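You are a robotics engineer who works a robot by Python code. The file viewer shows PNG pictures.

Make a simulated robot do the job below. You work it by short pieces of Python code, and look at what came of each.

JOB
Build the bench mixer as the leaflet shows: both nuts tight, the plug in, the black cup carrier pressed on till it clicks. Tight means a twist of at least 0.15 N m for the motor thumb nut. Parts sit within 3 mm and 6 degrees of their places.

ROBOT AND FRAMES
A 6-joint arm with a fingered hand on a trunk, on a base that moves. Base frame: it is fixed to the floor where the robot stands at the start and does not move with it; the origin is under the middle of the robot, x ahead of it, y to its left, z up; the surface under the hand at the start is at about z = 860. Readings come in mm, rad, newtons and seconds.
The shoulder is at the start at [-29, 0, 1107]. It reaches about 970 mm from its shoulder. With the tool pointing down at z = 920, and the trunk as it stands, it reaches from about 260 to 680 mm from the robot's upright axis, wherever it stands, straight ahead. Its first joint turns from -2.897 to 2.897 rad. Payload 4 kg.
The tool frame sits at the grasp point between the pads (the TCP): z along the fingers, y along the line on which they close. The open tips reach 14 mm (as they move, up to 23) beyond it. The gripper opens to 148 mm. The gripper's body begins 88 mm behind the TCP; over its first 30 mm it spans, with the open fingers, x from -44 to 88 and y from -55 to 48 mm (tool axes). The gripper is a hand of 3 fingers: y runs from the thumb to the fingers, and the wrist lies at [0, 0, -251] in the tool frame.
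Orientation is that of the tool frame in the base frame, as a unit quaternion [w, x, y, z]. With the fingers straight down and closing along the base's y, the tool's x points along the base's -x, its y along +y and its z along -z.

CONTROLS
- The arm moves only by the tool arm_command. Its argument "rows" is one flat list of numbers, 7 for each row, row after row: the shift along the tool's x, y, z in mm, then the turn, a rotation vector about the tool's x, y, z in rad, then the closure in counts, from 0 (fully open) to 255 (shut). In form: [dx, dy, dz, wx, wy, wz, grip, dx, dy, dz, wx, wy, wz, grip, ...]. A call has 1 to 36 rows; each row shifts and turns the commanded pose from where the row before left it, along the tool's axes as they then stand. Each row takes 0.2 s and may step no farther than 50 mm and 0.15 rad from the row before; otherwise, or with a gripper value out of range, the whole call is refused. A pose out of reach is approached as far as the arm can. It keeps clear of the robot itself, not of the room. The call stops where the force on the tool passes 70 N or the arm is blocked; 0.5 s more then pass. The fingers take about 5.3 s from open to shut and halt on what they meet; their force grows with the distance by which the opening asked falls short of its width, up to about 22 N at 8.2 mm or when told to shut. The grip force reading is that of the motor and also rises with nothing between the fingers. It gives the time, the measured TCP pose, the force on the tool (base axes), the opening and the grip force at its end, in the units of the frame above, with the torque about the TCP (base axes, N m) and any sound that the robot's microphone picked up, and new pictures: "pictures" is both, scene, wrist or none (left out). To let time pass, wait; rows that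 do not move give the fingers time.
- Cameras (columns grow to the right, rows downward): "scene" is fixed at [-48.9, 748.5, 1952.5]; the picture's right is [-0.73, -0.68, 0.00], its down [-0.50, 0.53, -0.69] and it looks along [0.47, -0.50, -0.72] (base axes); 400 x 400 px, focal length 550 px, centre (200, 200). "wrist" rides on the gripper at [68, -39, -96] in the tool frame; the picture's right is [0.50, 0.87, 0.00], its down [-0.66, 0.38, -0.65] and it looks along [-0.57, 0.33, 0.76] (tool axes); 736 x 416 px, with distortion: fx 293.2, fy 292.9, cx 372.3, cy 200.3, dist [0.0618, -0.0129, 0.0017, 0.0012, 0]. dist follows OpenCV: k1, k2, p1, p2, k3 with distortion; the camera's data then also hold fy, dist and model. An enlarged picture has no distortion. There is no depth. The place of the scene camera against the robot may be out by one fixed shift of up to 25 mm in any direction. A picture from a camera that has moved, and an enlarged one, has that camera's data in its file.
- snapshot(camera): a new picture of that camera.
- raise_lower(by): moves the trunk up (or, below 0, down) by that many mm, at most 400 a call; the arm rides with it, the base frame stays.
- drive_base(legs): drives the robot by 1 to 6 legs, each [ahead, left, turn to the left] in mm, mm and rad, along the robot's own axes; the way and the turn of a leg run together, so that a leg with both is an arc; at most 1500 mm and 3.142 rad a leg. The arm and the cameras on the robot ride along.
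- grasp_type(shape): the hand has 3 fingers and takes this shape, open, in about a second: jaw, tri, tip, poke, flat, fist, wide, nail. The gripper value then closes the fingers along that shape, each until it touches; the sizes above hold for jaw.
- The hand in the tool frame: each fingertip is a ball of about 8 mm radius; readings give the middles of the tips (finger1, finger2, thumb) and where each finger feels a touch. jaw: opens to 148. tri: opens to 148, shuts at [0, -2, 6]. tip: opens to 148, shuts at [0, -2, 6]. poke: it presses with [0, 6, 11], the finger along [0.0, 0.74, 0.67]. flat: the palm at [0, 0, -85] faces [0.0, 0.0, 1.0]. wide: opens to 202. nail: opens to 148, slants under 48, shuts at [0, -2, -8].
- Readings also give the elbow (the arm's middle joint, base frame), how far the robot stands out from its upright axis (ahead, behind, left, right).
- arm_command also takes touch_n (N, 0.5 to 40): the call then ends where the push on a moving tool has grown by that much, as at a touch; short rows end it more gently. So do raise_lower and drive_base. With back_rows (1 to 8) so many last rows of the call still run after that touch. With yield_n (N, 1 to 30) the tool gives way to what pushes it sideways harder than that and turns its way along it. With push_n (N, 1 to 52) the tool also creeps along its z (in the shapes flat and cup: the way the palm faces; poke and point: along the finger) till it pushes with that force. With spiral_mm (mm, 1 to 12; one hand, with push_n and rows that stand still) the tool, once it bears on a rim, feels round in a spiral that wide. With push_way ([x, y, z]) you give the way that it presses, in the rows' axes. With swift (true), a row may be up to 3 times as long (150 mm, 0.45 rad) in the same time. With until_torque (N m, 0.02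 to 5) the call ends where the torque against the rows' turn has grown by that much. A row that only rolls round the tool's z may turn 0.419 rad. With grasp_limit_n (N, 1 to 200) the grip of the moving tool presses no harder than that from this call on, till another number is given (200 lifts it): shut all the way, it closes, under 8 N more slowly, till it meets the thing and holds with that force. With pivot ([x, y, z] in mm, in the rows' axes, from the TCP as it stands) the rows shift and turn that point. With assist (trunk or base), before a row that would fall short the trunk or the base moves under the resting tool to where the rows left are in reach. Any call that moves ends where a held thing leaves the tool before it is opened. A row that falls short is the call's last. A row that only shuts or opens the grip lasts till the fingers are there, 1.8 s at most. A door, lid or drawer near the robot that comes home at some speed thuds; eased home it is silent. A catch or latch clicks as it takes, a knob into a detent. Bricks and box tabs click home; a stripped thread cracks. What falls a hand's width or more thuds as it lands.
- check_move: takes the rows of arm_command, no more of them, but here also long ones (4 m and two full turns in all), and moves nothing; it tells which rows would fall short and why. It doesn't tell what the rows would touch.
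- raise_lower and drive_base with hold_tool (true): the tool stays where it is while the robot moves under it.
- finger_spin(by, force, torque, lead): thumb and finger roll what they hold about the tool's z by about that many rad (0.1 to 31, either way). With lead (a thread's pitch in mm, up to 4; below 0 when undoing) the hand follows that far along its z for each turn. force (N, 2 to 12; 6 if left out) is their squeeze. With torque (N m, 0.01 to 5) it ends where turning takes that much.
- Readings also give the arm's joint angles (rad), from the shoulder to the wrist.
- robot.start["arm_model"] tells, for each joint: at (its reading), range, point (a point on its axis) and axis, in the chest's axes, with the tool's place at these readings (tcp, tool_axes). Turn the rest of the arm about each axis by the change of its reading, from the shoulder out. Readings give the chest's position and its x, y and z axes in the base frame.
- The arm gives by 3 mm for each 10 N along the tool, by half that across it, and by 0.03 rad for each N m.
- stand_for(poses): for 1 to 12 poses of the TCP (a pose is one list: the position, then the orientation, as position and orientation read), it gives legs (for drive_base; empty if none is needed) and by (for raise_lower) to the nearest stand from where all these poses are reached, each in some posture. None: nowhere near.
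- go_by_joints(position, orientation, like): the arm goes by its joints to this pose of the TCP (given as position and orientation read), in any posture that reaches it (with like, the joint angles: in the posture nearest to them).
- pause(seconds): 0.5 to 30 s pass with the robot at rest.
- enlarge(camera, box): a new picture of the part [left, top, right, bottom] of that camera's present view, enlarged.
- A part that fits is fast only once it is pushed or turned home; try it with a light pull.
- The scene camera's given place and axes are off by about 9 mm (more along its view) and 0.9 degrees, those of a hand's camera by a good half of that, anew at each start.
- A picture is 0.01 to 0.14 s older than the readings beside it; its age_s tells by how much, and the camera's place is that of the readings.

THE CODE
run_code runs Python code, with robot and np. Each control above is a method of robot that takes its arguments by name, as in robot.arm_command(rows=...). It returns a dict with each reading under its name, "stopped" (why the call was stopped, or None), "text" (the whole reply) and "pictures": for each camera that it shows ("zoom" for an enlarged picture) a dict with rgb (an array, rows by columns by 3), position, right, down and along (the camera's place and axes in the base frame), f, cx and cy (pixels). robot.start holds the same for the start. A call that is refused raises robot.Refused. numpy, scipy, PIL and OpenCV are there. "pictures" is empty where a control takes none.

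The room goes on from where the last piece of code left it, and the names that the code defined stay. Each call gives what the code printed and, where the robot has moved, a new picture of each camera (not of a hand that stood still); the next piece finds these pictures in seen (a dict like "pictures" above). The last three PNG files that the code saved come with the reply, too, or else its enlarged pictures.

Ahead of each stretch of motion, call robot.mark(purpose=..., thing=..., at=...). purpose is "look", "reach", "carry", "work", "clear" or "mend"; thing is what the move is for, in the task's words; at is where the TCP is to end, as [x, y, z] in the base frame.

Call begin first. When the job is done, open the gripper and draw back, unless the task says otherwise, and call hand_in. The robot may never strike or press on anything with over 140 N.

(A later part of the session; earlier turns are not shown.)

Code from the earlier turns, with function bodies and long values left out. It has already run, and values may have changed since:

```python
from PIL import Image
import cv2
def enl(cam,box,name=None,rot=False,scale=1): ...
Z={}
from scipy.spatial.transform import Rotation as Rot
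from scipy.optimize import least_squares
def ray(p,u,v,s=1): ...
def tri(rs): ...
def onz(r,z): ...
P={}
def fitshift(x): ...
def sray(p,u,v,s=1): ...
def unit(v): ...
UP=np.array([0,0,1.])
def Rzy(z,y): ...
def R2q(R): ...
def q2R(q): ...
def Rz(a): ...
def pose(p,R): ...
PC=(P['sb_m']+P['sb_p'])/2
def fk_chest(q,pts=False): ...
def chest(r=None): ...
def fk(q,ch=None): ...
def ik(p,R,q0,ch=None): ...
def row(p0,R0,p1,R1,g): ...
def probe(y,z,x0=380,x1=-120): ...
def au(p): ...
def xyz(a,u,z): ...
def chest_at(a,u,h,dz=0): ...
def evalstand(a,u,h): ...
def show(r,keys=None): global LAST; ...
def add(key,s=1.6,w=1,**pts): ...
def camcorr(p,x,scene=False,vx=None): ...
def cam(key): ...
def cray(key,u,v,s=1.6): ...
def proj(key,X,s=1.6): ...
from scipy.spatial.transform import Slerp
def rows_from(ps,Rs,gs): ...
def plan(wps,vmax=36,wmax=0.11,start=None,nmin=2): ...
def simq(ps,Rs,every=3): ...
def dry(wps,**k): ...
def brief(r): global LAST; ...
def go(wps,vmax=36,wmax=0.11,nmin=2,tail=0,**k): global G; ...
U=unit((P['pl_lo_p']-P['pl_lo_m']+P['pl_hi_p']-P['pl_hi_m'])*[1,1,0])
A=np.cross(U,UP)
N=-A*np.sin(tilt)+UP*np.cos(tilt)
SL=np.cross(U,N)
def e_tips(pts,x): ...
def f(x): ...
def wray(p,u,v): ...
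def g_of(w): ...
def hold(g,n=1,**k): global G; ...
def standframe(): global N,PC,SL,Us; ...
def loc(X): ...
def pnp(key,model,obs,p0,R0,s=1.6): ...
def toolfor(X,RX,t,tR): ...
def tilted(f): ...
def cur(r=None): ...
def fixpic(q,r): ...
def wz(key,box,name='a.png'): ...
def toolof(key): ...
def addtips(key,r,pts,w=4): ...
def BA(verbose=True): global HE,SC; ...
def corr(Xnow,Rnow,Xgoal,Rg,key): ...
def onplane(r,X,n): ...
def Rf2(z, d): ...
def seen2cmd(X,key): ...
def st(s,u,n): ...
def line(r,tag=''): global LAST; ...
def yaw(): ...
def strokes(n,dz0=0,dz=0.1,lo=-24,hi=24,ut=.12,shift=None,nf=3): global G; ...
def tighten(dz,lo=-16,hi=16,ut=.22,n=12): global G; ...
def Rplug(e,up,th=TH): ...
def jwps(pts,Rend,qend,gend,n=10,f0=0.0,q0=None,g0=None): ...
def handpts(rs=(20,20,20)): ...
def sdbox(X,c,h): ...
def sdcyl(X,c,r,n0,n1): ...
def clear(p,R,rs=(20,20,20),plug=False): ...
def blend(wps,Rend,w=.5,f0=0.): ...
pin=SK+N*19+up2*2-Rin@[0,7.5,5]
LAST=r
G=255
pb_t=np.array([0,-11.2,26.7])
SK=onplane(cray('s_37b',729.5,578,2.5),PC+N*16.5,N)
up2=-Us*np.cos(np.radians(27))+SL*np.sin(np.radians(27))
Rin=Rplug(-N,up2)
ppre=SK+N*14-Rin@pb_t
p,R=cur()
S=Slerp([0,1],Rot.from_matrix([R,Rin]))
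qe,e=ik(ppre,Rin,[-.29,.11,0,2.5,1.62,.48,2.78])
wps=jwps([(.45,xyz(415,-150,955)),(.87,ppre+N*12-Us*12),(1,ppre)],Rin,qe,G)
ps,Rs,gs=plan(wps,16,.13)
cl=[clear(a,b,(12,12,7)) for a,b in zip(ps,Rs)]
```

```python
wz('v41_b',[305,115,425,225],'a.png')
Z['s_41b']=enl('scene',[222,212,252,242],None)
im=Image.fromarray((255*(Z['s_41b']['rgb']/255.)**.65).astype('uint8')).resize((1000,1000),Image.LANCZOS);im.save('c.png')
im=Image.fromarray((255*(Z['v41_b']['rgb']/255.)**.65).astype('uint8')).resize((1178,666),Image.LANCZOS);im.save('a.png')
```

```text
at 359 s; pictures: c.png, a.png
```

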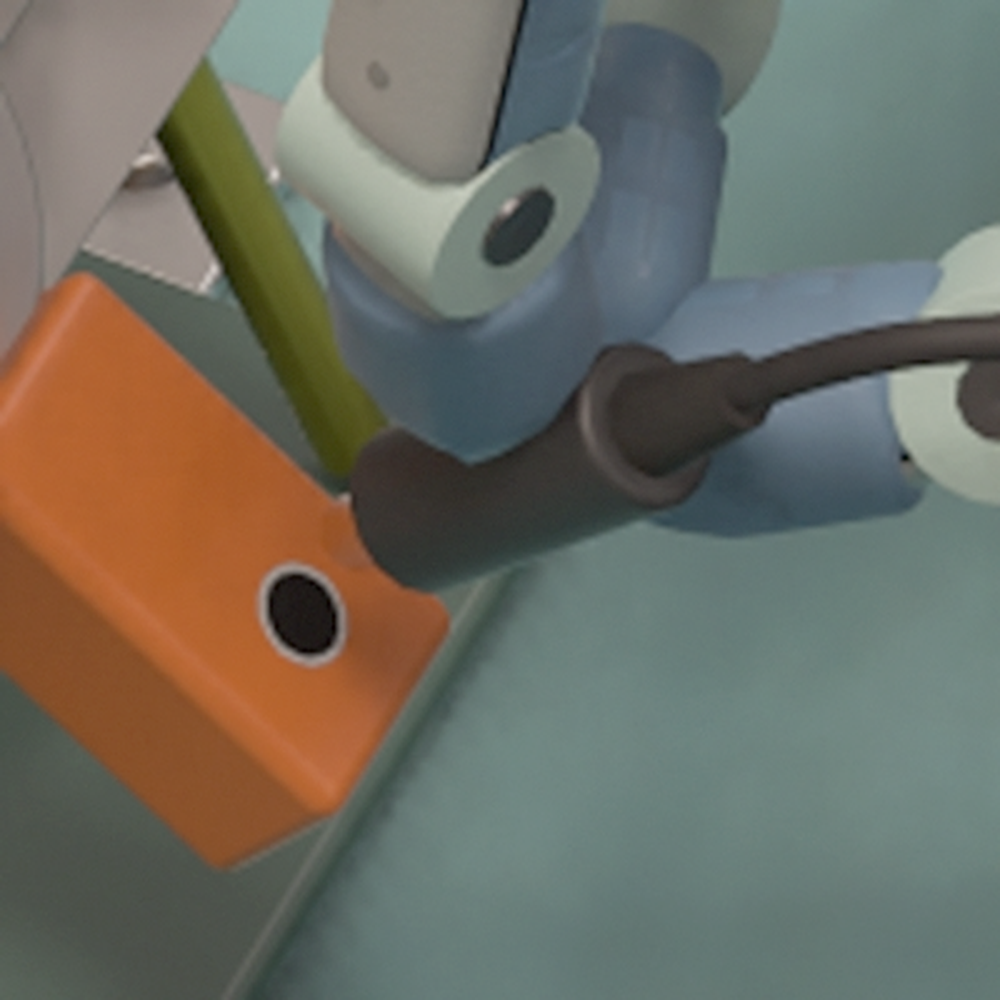

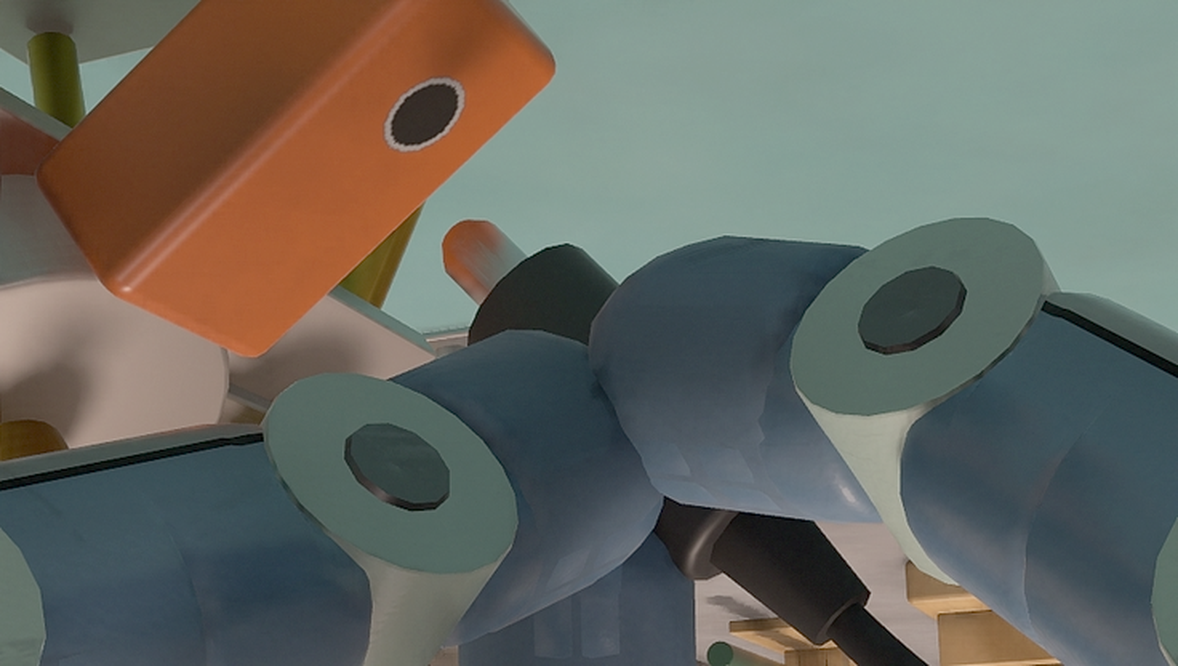

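```python
add('v41_b',gsock=(424.5,114.5));add('s_41b',s=2.5,w=2,gsock=(303,614));add('s_37b',s=2.5,gsock=(729.5,578));add('v41_a',tip_m=(19,386),pl_lo_m=(9,91))
BA(['gsock']);standframe();B=np.array([SL,Us,N]);SK=P['gsock'];print(loc(SK))
XI=dict(b=-6.7,f=0,r=25.9,e=35.9)
def fitplug(obs,X0,e0):
    def f(x):
        e=unit(e0+SL*x[3]+Us*x[4])
        return np.concatenate([(proj(k,X0+x[:3]-e*XI[n],s)-uv)/w for k,s,n,uv,w in obs])
    so=least_squares(f,np.zeros(5),x_scale='jac');print('res',so.fun.round(1))
    return X0+so.x[:3],unit(e0+SL*so.x[3]+Us*so.x[4])
obs=[('s_41b',2.5,'f',(413,508),4),('s_41b',2.5,'r',(644,425),3),('s_41b',2.5,'e',(742,392),3),('s_41b',2.5,'b',(355,530),6),('v41_b',1.6,'b',(478,256),2),('v41_b',1.6,'f',(528,306),4),('v41_b',1.6,'e',(840,615),2)]
Xf,ef=fitplug(obs,SK+N*21,-N)
p,R=toolof('v41_b')
print('front',B@(Xf-SK),'tip',B@(Xf+ef*9.5-SK),'axis deg',B@ef*57.3,'tool',R.T@(Xf+ef*6.7-p),R.T@(Xf-ef*35.9-p))
for t in LAST['fingertips']:
    v=p+R@np.array(t)-Xf;print('xi',-v@ef,'rad',R.T@(v-ef*(v@ef)),np.linalg.norm(v-ef*(v@ef)))
def overlay(key,s,X,e,name):
    im=cv2.resize((255*(Z[key]['rgb']/255.)**.65).astype('uint8'),None,fx=s,fy=s,interpolation=cv2.INTER_CUBIC)
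    a=unit(np.cross(e,Us));b=np.cross(e,a);t=np.linspace(0,6.283,40)[:,None]
    for xi,r in ((-6.7,2.75),(0,6),(25.9,6),(35.9,2.8)):
        for u,v in proj(key,X-e*xi+r*(a*np.cos(t)+b*np.sin(t)),s): cv2.circle(im,(int(u),int(v)),1,(255,255,0),-1)
    Image.fromarray(im).save(name)
overlay('v41_b',1.6,Xf,ef,'a.png');overlay('s_41b',2.5,Xf,ef,'c.png')
```

```text
gsock [460.49  72.19 918.41] au [462.83 -55.28 918.41] sd [0.3  0.39 0.45]
cost 68.5 HE [ 0.6  -3.2  -0.33] [0.36 0.34 0.23] sd [0.23 0.3  0.44] [0.07 0.06 0.08]
{'v1': [-0.18, 0.03, 0.21, 0.02, 0.03, -0.03], 'v10': [-0.62, -0.19, -0.03, 0.02, 0.02, -0.01], 'v11': [0.16, 0.14, -0.17, -0.02, -0.02, 0.01], 'v12': [-0.33, 0.03, 0.26, 0.04, 0.03, -0.02], 'v13': [0.68, 0.05, 0.12, 0.0, -0.04, -0.02], 'v14': [0.44, 0.28, 0.09, 0.01, -0.02, -0.01], 'v16': [0.37, -0.01, 0.01, 0.0, -0.01, -0.01], 'v2': [-0.27, 0.12, -0.18, 0.02, 0.0, -0.02], 'v20': [-0.15, 0.19, -0.04, -0.02, 0.0, 0.05], 'v28': [-0.25, 0.33, 0.04, 0.01, 0.01, 0.01], 'v3': [0.17, 0.12, 0.02, 0.0, -0.01, 0.01], 'v30': [-0.2, 0.26, -0.16, -0.01, 0.0, 0.02], 'v37': [0.05, -0.32, -0.07, -0.01, -0.0, 0.01], 'v41': [0.31, 0.26, -0.47, -0.0, 0.01, -0.02], 'v6': [0.23, -0.39, -0.07, -0.09, 0.02, 0.02], 'v7': [0.1, -0.24, 0.06, 0.0, -0.01, -0.01], 'v8': [-0.22, -0.29, -0.03, 0.01, 0.0, 0.01], 'v9': [-0.23, -0.41, 0.46, 0.02, 0.0, 0.05], 'w': [-0.41, 0.28, -0.2, -0.02, 0.0, 0.01]}
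big ('pl_hi_m', 'v20_a', 158.125, 391.25, 1) [2.08 0.18]
PC [509.36  85.95 934.03] head 15.405315210397879 tilt 35.48475442993227 [array([ -0.29, -44.7 ,  15.94]), array([-0.29, 44.9 , 15.88])]
[-50.4   -0.28  16.76]
res [ 0.6  2.2  2.4  1.3  0.8  0.7  0.1  1.5 -2.1  0.1 -0.6  0.4 -1.3  1.6]
front [ 3.3   1.48 18.98] tip [4.37 1.32 9.54] axis deg [  6.47  -0.92 -56.93] tool [ -2.52 -11.54  28.54] [ 1.44 17.74 -2.15]
xi 20.4369592659679 rad [11.09 -6.31 -4.59] 13.563796020941364
xi 19.765856142730716 rad [-9.44 -4.25 -5.27] 11.619552725501105
xi 17.755879302071264 rad [  0.64 -10.07  -9.52] 13.871507277826321
at 359 s; pictures: a.png, c.png
```

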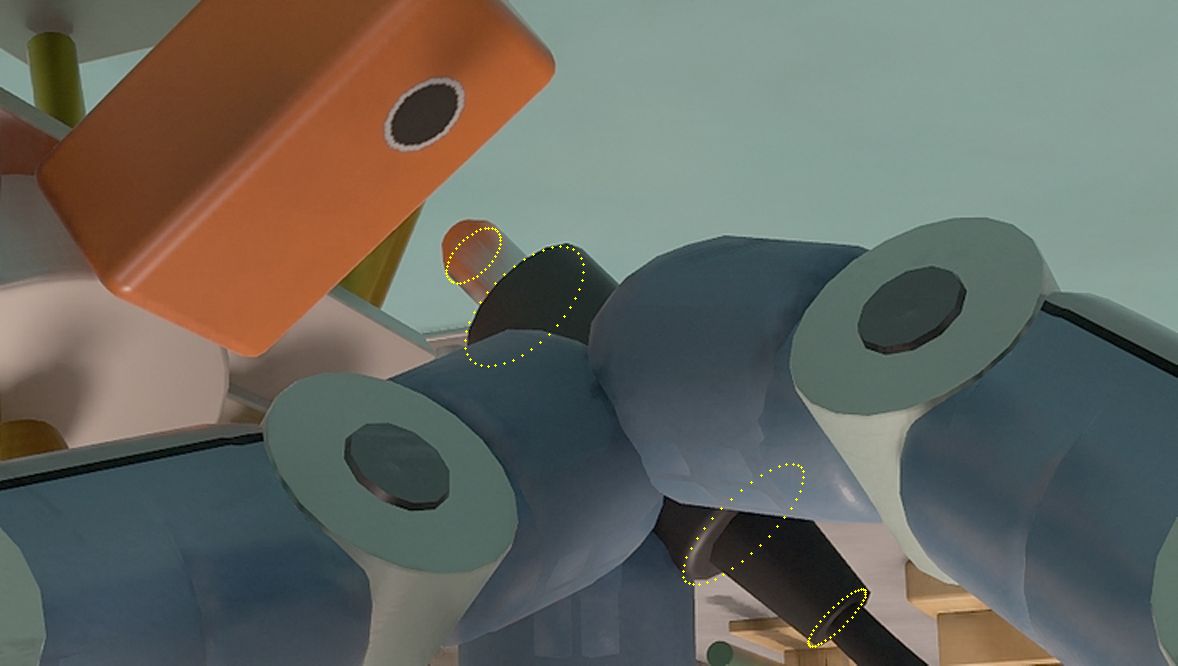

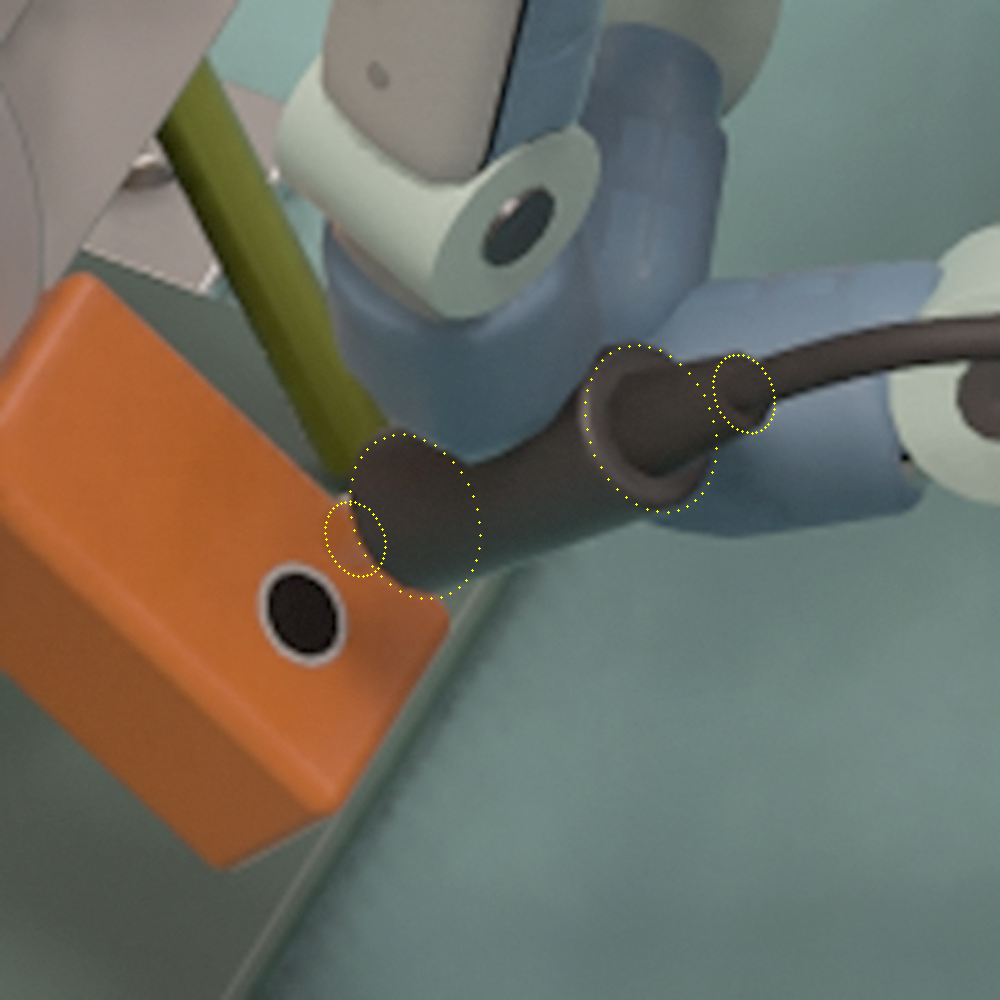

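```python
def plugmove(Xf,ef,key,h,roll=0):
    p,R=toolof(key);ax=np.cross(ef,-N);dR=Rot.from_rotvec(N*np.radians(roll)).as_matrix()@Rot.from_rotvec(ax).as_matrix()
    pg=SK+N*(h+9.5)+dR@(p-Xf);pc,Rc=cur()
    return pc+pg-p,dR@Rc
Xf2=Xf-Us*.15
pg,Rg=plugmove(Xf2,ef,'v41_b',2.0)
q,e=ik(pg,Rg,LAST['joint angles']);print(q,clear(pg-N*11.5,Rg,(11,11,5)))
assert q[6]<2.95
r=go([(pg,Rg,G)],vmax=5,wmax=.06)
wz('v42_b',[305,115,425,225],None)
Z['s_42b']=enl('scene',[222,212,252,242],None)
p0_,R0_=toolof('v41_b');p1_,R1_=cur();Xn=p1_+R1_@R0_.T@(Xf-p0_);en=R1_@R0_.T@ef
overlay('v42_b',1.6,Xn,en,'a.png');overlay('s_42b',2.5,SK+N*11.5,-N,'c.png')
```

```text
[-0.25  0.16  0.    2.43  1.37  0.55  3.05] ('block', 7.1)
Traceback (most recent call last):
  File "code92", line 8, in <module>
    assert q[6]<2.95
           ^^^^^^^^^
AssertionError
at 359 s; pictures: none, as the robot has not moved
```

```python
for roll in (-12,-8,8,12):
    pg,Rg=plugmove(Xf2,ef,'v41_b',2.0,roll);print(roll,ik(pg,Rg,LAST['joint angles'])[0],ik(pg-N*12,Rg,LAST['joint angles'])[0])
best=min((-10,10),key=lambda ro:ik(*plugmove(Xf2,ef,'v41_b',2.0,ro),LAST['joint angles'])[0][6])
pg,Rg=plugmove(Xf2,ef,'v41_b',2.0,best);q,e=ik(pg,Rg,LAST['joint angles']);print(best,q)
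assert q[6]<2.92 and q[3]<2.55
r=go([(pg,Rg,G)],vmax=5,wmax=.08)
wz('v42_b',[305,115,425,225],None)
Z['s_42b']=enl('scene',[222,212,252,242],None)
p0_,R0_=toolof('v41_b');p1_,R1_=toolof('v42_b');Xn=p1_+R1_@R0_.T@(Xf-p0_);en=R1_@R0_.T@ef
overlay('v42_b',1.6,Xn,en,'a.png');overlay('s_42b',2.5,SK+N*11.5,-N,'c.png')
```

```text
-12 [-0.21  0.17  0.    2.53  1.76  0.62  2.78] [-0.21  0.21  0.    2.51  1.79  0.63  2.74]
-8 [-0.22  0.16  0.    2.5   1.64  0.59  2.86] [-0.22  0.21  0.    2.48  1.67  0.59  2.82]
8 [-0.29  0.16  0.    2.36  1.1   0.54  3.24] [-0.28  0.2   0.    2.34  1.13  0.53  3.2 ]
12 [-0.31  0.16  0.    2.33  0.97  0.55  3.33] [-0.3   0.2   0.    2.31  1.    0.54  3.29]
-10 [-0.22  0.17  0.    2.51  1.7   0.6   2.82]
time_s: 360.4
position: [449.0, 58.5, 947.4]
orientation: [0.145, -0.342, 0.867, 0.331]
wrist_force: [0.3, -0.4, 0.0]
torque: [-0.01, 0.0, 0.03]
gripper_width: 8.1
grasp_force: 13.9
fingertips: [[11.1, 0.8, 4.4], [-9.4, 1.5, 3.7], [0.4, -4.8, 1.4]]
touch: [-, [-4.8, 1.9, 6.2], -]
joint angles: [-0.218, 0.175, 0.0, 2.512, 1.712, 0.607, 2.812]
joints allow a turn about the tool's z of: [0.175, -5.76]
stops so far: 1
au [448.05 -65.35 947.4 ]
at 360 s; pictures: scene, wrist, a.png, c.png
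```

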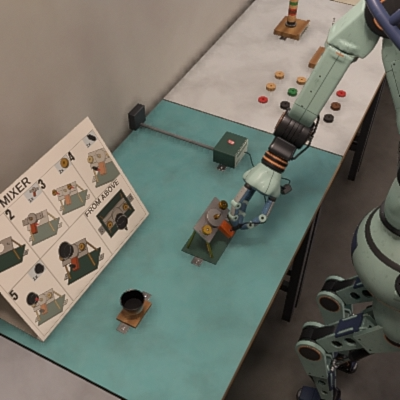

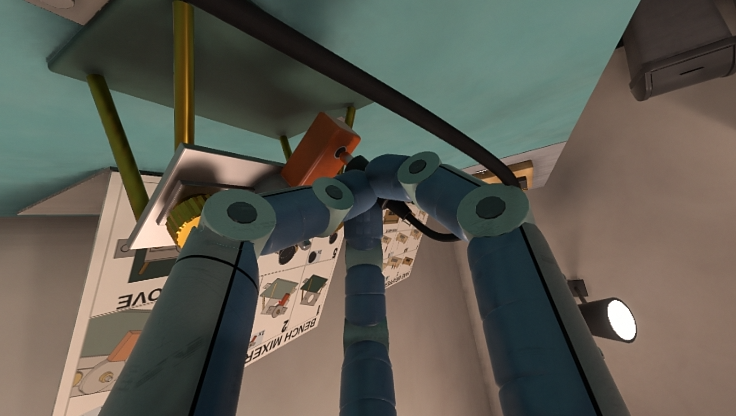

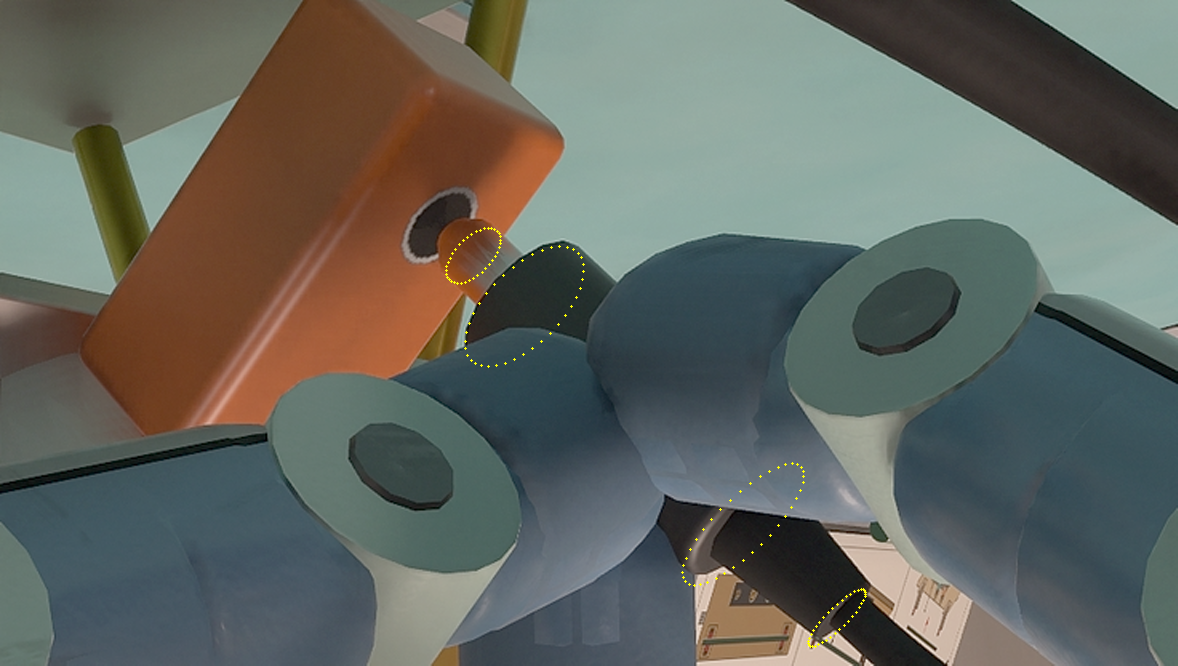

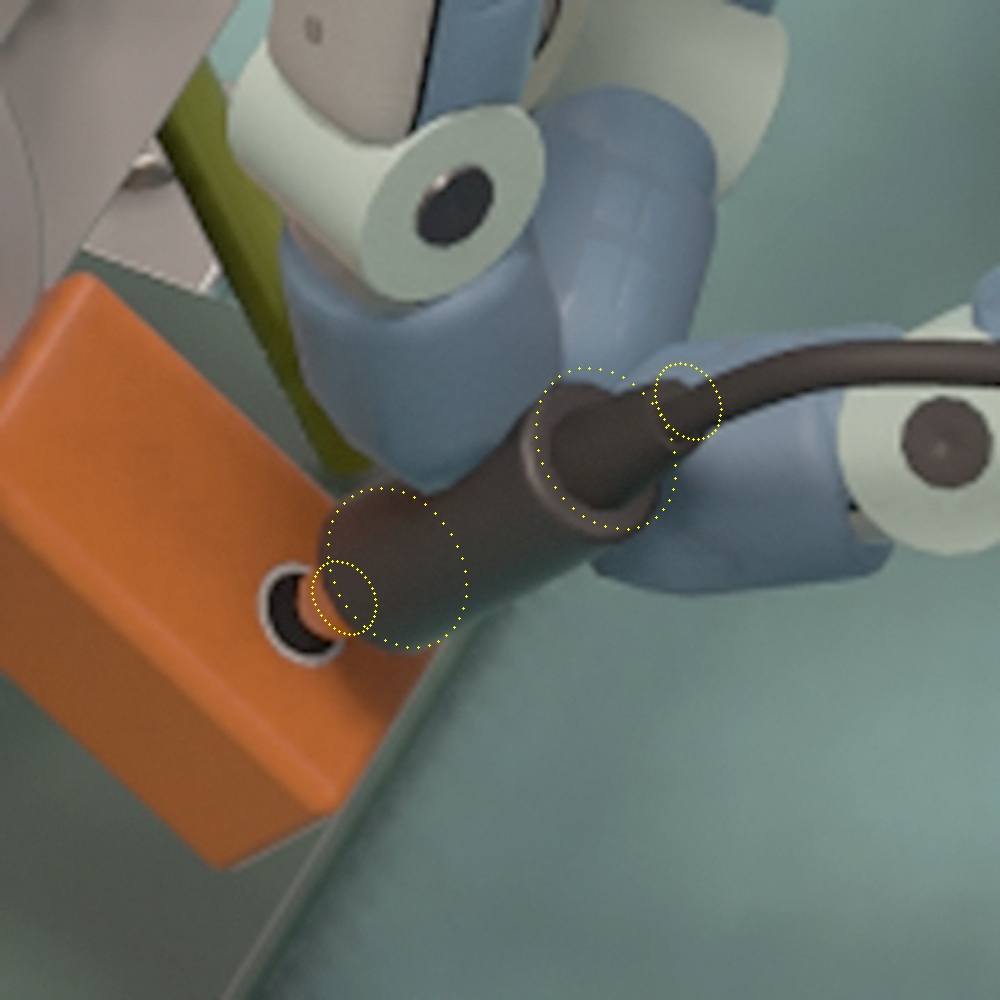

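```python
p42,R=cur()
robot.mark(purpose='work',thing='plug',at=[float(x) for x in p42-N*11])
d=[float(x) for x in R.T@(-N*1.5)]
r=brief(robot.arm_command(rows=(d+[0,0,0,255])*8,touch_n=5))
print('moved',B@(cur()[0]-p42),'F',B@r['wrist_force'])
def plugpics(tag):
    wz('v%s_b'%tag,[305,115,425,225],None);Z['s_%sb'%tag]=enl('scene',[222,212,252,242],None)
    overlay('v%s_b'%tag,1.6,SK,-N,'a.png');overlay('s_%sb'%tag,2.5,SK,-N,'c.png')
plugpics(43)
```

```text
time_s: 362.3
position: [450.4, 57.8, 941.9]
orientation: [0.144, -0.343, 0.867, 0.331]
wrist_force: [1.6, 0.3, 0.8]
torque: [0.0, -0.05, 0.03]
gripper_width: 8.1
grasp_force: 14.4
fingertips: [[10.6, 0.9, 4.5], [-9.2, 2.8, 5.0], [0.0, -3.5, 1.9]]
touch: [[6.1, 2.1, 9.1], [-4.9, 2.9, 8.8], -]
joint angles: [-0.216, 0.194, 0.0, 2.506, 1.731, 0.609, 2.786]
joints allow a turn about the tool's z of: [0.175, -5.76]
stops so far: 1
stopped in row 6: the force on the tool changed by as much as was asked; the commanded pose now lies on the row's line, as far along as the tool got
au [449.21 -66.4  941.9 ]
moved [-1.22 -0.48 -5.4 ] F [ 1.79 -0.14 -0.29]
at 362 s; pictures: scene, wrist, a.png, c.png
```

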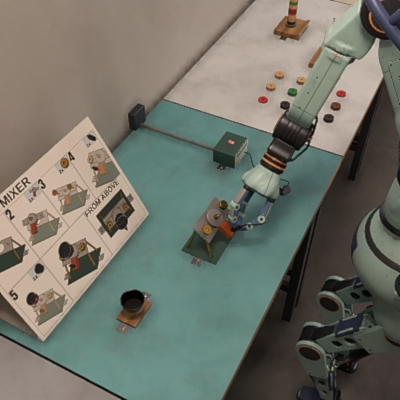

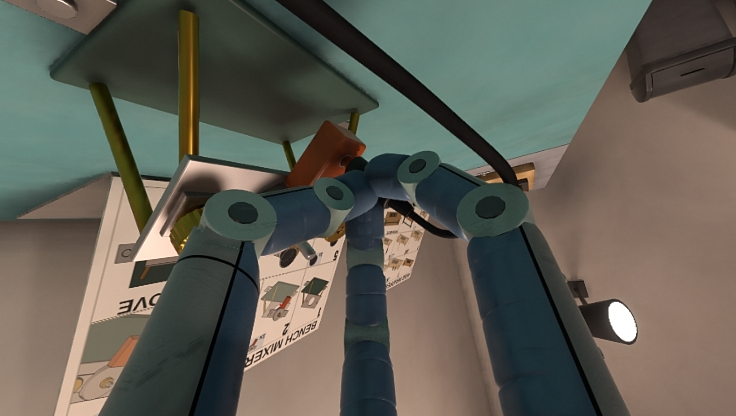

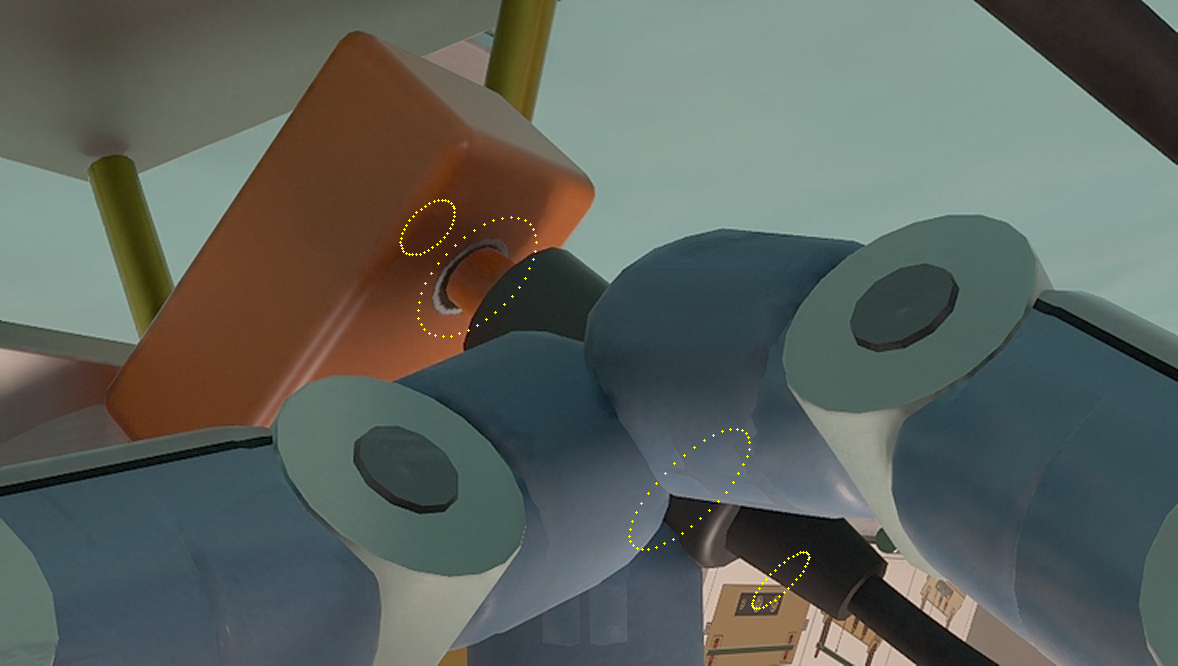

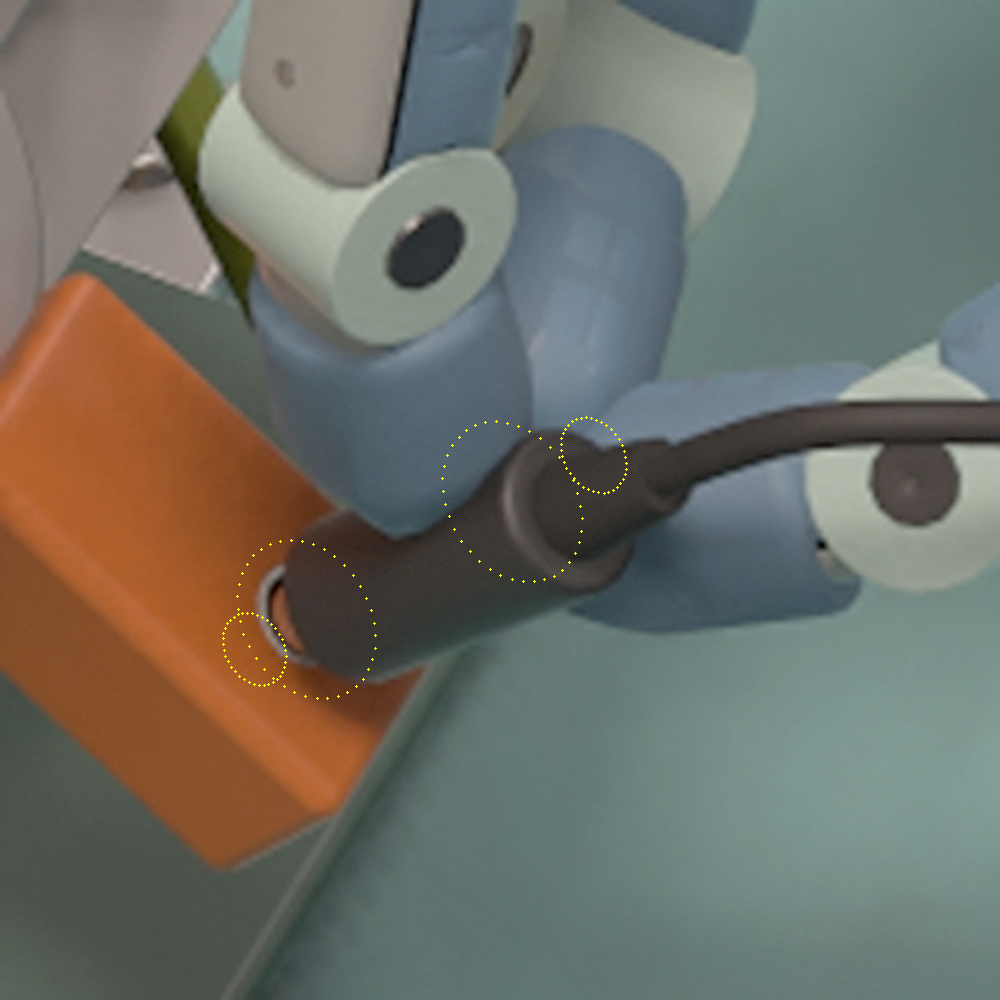

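```python
add('v43_b',w=2,gsock=(473,276));BA([])
obs=[('s_43b',2.5,'f',(350,598),4),('s_43b',2.5,'r',(570,511),3),('s_43b',2.5,'e',(663,476),3),('v43_b',1.6,'f',(519,312),3),('v43_b',1.6,'e',(861,589),2)]
Xf,ef=fitplug(obs,SK+N*5,-N)
p,R=toolof('v43_b')
print('front',B@(Xf-SK),'tip',B@(Xf+ef*9.5-SK),'axis deg',B@ef*57.3,'tool',R.T@(Xf-ef*19-p))
for t in LAST['fingertips']:
    v=p+R@np.array(t)-Xf;print('xi',-v@ef,'rad',B@(v-ef*(v@ef)),np.linalg.norm(v-ef*(v@ef)))
upn=unit(-(R[:,2]-N*(R[:,2]@N)));print('up',B@upn,'phi',np.degrees(np.arccos(-R[:,2]@N)),'x',B@R[:,0])
for th in (55,60,65):
    Rg=Rplug(-N,upn,np.radians(th));pg=SK+N*(N@(Xf-SK)+17.5)-Rg@[0,1,4.3]
    print(th,ik(pg,Rg,LAST['joint angles'])[0],clear(pg-N*6,Rg,(13,13,13)),B@(pg-p),Rot.from_matrix(R.T@Rg).as_rotvec()*57.3)
overlay('v43_b',1.6,Xf,ef,'a.png');overlay('s_43b',2.5,Xf,ef,'c.png')
Z['s_43']=enl('scene',[200,130,320,250],'b.png',False,2.5)
```

```text
cost 68.7 HE [ 0.62 -3.25 -0.25] [0.36 0.34 0.23] sd [0.22 0.29 0.42] [0.07 0.06 0.08]
{'v1': [-0.16, 0.04, 0.2, 0.02, 0.03, -0.03], 'v10': [-0.61, -0.2, -0.03, 0.02, 0.02, -0.01], 'v11': [0.17, 0.13, -0.17, -0.02, -0.02, 0.01], 'v12': [-0.32, 0.02, 0.27, 0.04, 0.03, -0.02], 'v13': [0.7, 0.05, 0.12, 0.0, -0.04, -0.02], 'v14': [0.47, 0.28, 0.08, 0.01, -0.02, -0.01], 'v16': [0.38, -0.02, 0.01, 0.0, -0.01, -0.01], 'v2': [-0.27, 0.12, -0.18, 0.02, 0.0, -0.02], 'v20': [-0.17, 0.18, -0.07, -0.02, 0.0, 0.05], 'v28': [-0.23, 0.33, 0.04, 0.01, 0.01, 0.01], 'v3': [0.17, 0.12, 0.02, 0.0, -0.01, 0.01], 'v30': [-0.2, 0.24, -0.17, -0.01, 0.0, 0.02], 'v37': [0.06, -0.33, -0.08, -0.02, -0.0, 0.01], 'v41': [0.39, 0.25, -0.54, -0.01, 0.01, -0.03], 'v43': [-0.2, 0.09, 0.12, 0.01, 0.0, 0.01], 'v6': [0.23, -0.39, -0.07, -0.09, 0.02, 0.02], 'v7': [0.11, -0.25, 0.06, 0.0, -0.01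, -0.01], 'v8': [-0.22, -0.3, -0.03, 0.01, 0.0, 0.01], 'v9': [-0.22, -0.41, 0.46, 0.02, 0.0, 0.05], 'w': [-0.39, 0.28, -0.21, -0.02, 0.0, 0.01]}
big ('pl_hi_m', 'v20_a', 158.125, 391.25, 1) [2.07 0.18]
res [-0.1  0.6  1.3  0.4 -0.2  0.4 -0.7  0.3 -0.4  0.5]
front [-0.35  0.11  5.02] tip [ 0.49 -0.2  -4.44] axis deg [  5.04  -1.83 -57.05] tool [ 0.6   6.38 10.85]
xi 20.987900336521573 rad [ -6.87 -10.92  -0.26] 12.902740213579593
xi 18.710645038022896 rad [11.38 -3.47  1.12] 11.952976240932124
xi 17.79248401624757 rad [  4.28 -12.56   0.78] 13.289237694640121
up [ 0.38 -0.92  0.  ] phi 43.98439885914246 x [-0.95 -0.29  0.09]
55 [-0.36  0.14  0.    2.54  2.04  0.41  2.5 ] ('block', -0.2) [-1.11  7.58 -1.82] [ 8.97 -0.6  -7.68]
60 [-0.44  0.12  0.    2.56  2.3   0.31  2.31] ('block', 0.7) [-1.21  7.83 -1.55] [13.96 -0.94 -7.66]
65 [-0.52  0.1   0.    2.56  2.74  0.24  1.95] ('block', 1.8) [-1.32  8.1  -1.3 ] [18.96 -1.27 -7.62]
at 362 s; pictures: a.png, c.png, b.png
```

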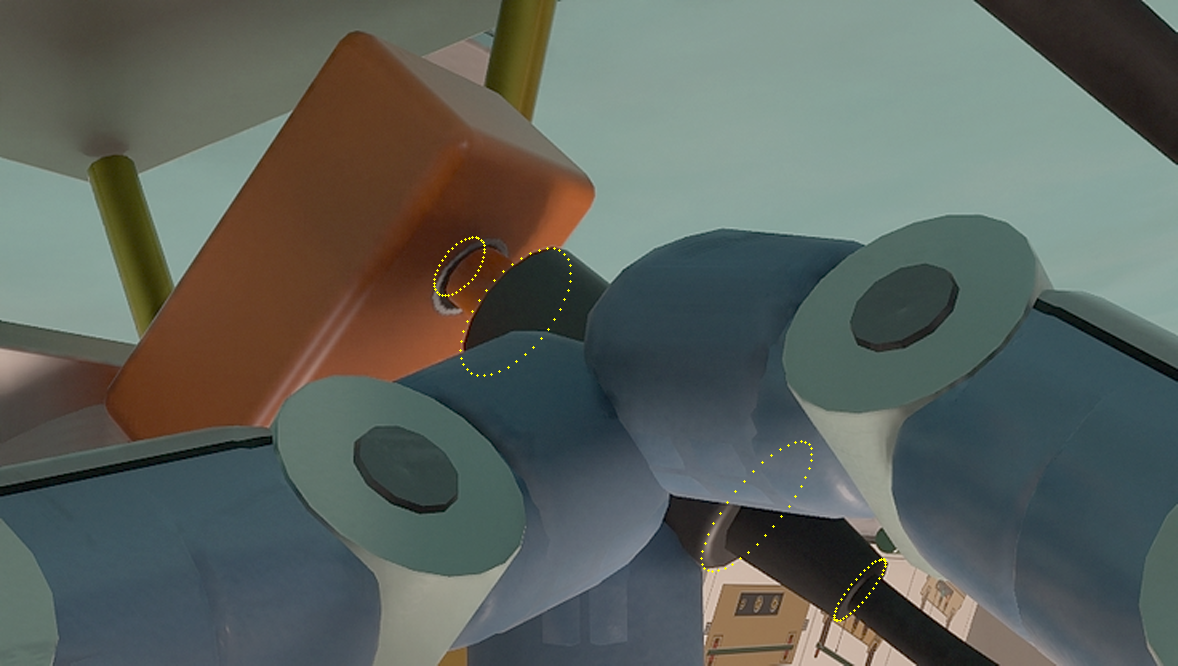

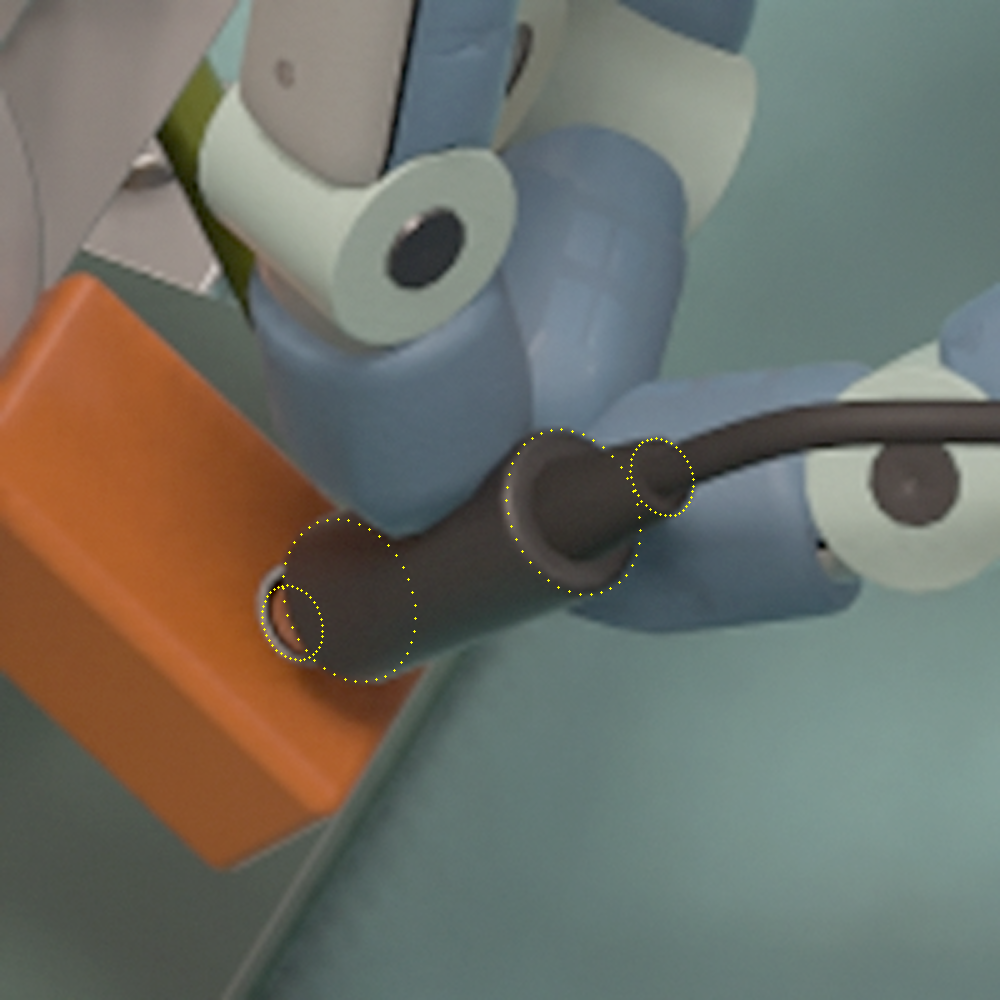

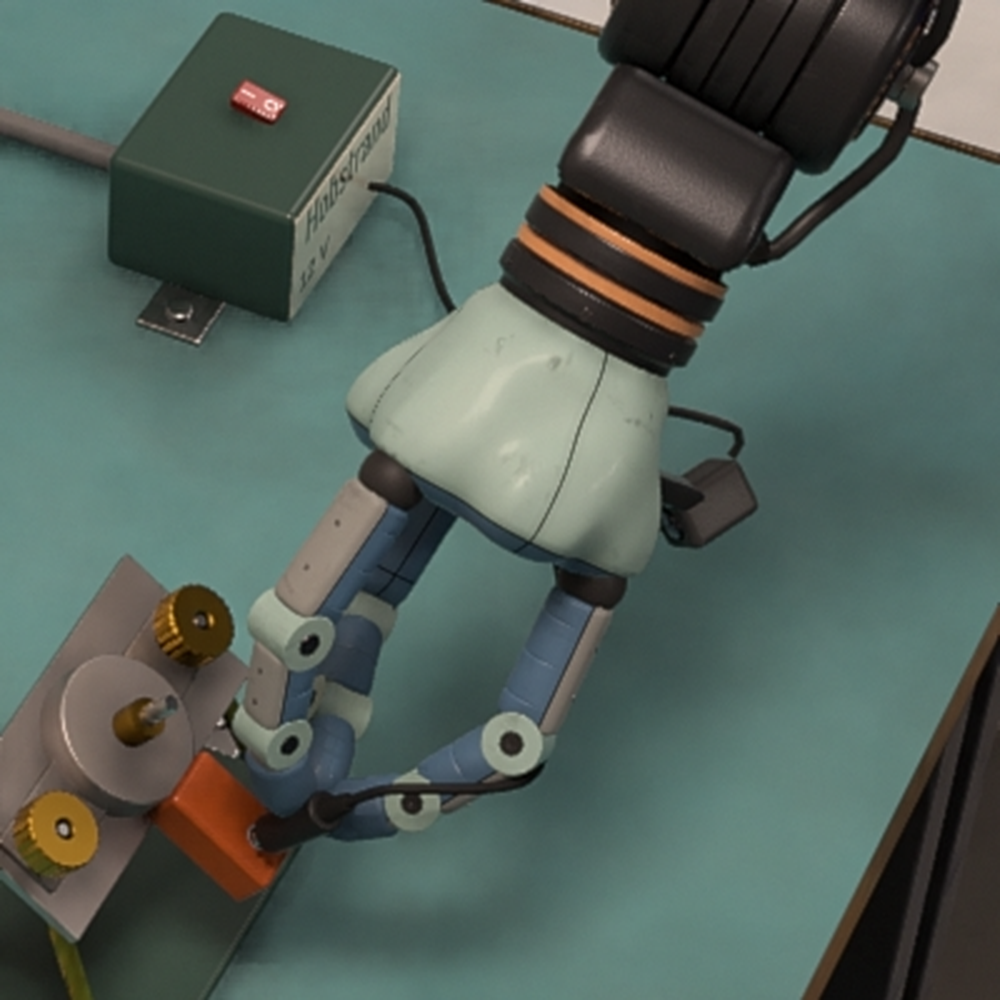

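```python
upn=-Us*np.cos(np.radians(27))+SL*np.sin(np.radians(27))
Rg=Rplug(-N,upn,np.radians(57));pg=seen2cmd(SK+N*(5+18.3)-SL*.3,'v43_b')-Rg@[0,1,4.3]
q,e=ik(pg,Rg,LAST['joint angles']);print(q,clear(pg-N*5,Rg,(13,13,13)))
assert q[3]<2.55
g=g_of(17);ps,Rs,gs=plan([(pg,Rg,g)],vmax=5,wmax=.12,nmin=4)
rows=[0,0,0,0,0,0,g]+rows_from(ps,Rs,[g]*len(ps))+[0,0,0,0,0,0,255]*3
print(len(rows)//7,robot.check_move(rows=rows)['text'])
robot.mark(purpose='mend',thing='plug',at=[float(x) for x in pg])
r=brief(robot.arm_command(rows=rows,grasp_limit_n=16));G=255
print('F',B@r['mean force'],B@r['torque'])
plugpics(44)
```

```text
[-0.4   0.12  0.    2.52  1.95  0.33  2.55] ('block', 1.6)
8 every row is in reach
fingertips at the last pose, as now bent (base frame): [[442.0, 63.0, 932.0], [451.0, 76.0, 942.0], [451.0, 65.0, 939.0]]
time_s: 365.7
position: [448.3, 64.9, 940.7]
orientation: [0.194, -0.419, 0.859, 0.22]
wrist_force: [4.5, -2.3, 0.3]
mean force: [2.08, -1.78, -0.1]
torque: [-0.02, -0.07, -0.01]
gripper_width: 11.5
grasp_force: 16.3
fingertips: [[11.4, 6.6, 5.7], [-8.7, 4.1, 5.5], [-0.2, -12.8, 4.5]]
touch: [[7.7, 5.0, 3.5], [-4.1, 2.6, 4.7], [0.3, -9.2, 7.5]]
joint angles: [-0.401, 0.122, 0.0, 2.519, 1.944, 0.319, 2.555]
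joints allow a turn about the tool's z of: [0.349, -5.585]
stops so far: 1
au [449.12 -59.   940.7 ]
F [ 1.19 -2.27 -0.97] [-0.04 -0.06  0.01]
at 366 s; pictures: scene, wrist, a.png, c.png
```

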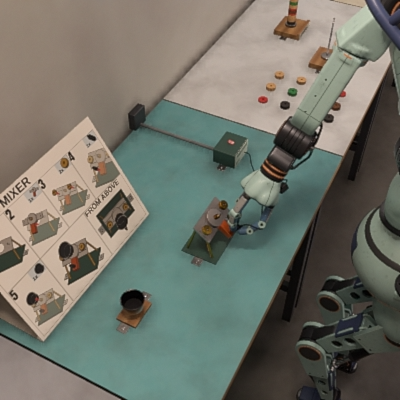

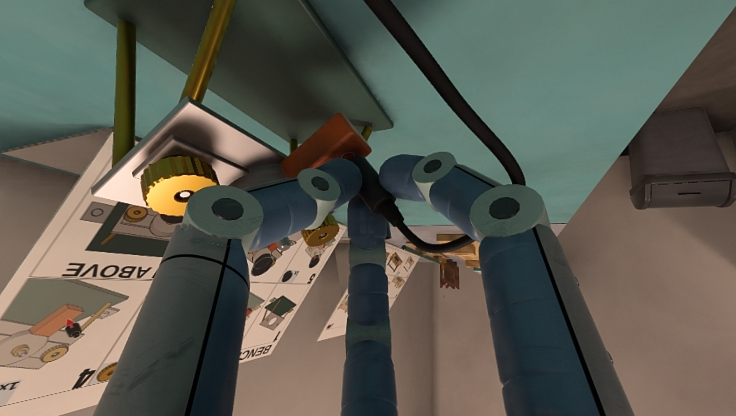

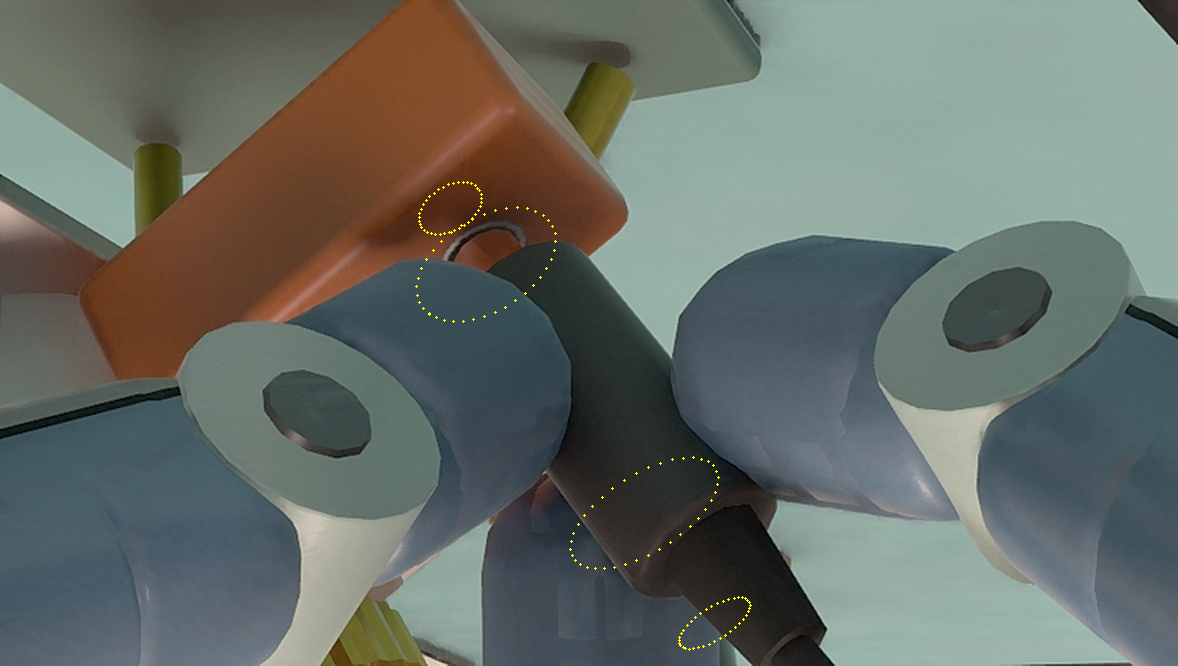

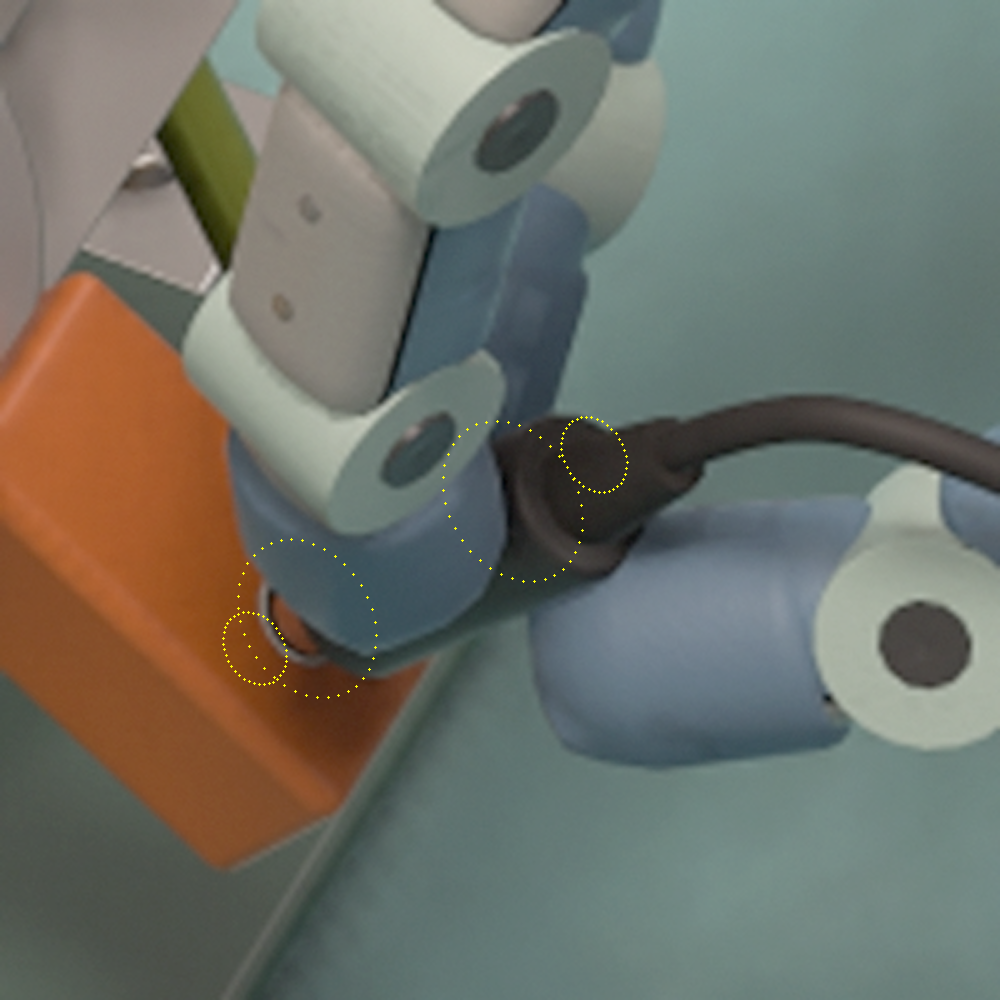

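```python
obs=[('s_44b',2.5,'f',(360,597),8),('s_44b',2.5,'r',(580,495),3),('s_44b',2.5,'e',(675,455),3),('v44_b',1.6,'f',(524,300),5),('v44_b',1.6,'r',(703,541),3),('v44_b',1.6,'e',(791,648),3)]
Xf,ef=fitplug(obs,SK+N*5,-N)
print('front',B@(Xf-SK),'tip',B@(Xf+ef*9.5-SK),'axis deg',B@ef*57.3,'grip pt',B@(Xf-ef*18-SK))
p44,R=cur();o=B@(Xf-ef*18-SK);lat=-(SL*o[0]+Us*o[1])*.8-Us*.3
robot.mark(purpose='work',thing='plug',at=[float(x) for x in p44-N*6])
r=go([(p44+lat-N*1.5,R,G),(p44+lat-N*11,R,G)],vmax=1.5,touch_n=14)
print('moved',B@(cur()[0]-p44),'F',B@r['wrist_force'])
plugpics(45)
```

```text
res [-0.3  0.2  1.5  0.5 -0.4  0.4 -0.7  0.4  0.7  0.3 -1.4  0. ]
front [-0.8  -0.54  5.01] tip [-0.11 -0.46 -4.47] axis deg [  4.15   0.45 -57.15] grip pt [-2.1  -0.68 22.96]
time_s: 368.0
position: [453.7, 66.5, 935.0]
orientation: [0.193, -0.418, 0.859, 0.221]
wrist_force: [-1.5, -2.8, 7.4]
torque: [0.01, -0.06, -0.04]
gripper_width: 11.4
grasp_force: 16.3
fingertips: [[11.5, 8.1, 5.8], [-8.3, 5.3, 4.5], [0.3, -11.2, 3.8]]
touch: [[7.6, 6.1, 5.2], [-3.4, 4.0, 4.5], [1.7, -7.5, 7.4]]
joint angles: [-0.389, 0.15, 0.0, 2.503, 1.96, 0.332, 2.525]
joints allow a turn about the tool's z of: [0.524, -5.411]
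heard: snap
stops so far: 1
au [454.75 -58.92 935.  ]
moved [ 2.43 -0.81 -7.4 ] F [ 2.51 -2.3   7.3 ]
at 368 s; pictures: scene, wrist, a.png, c.png
```

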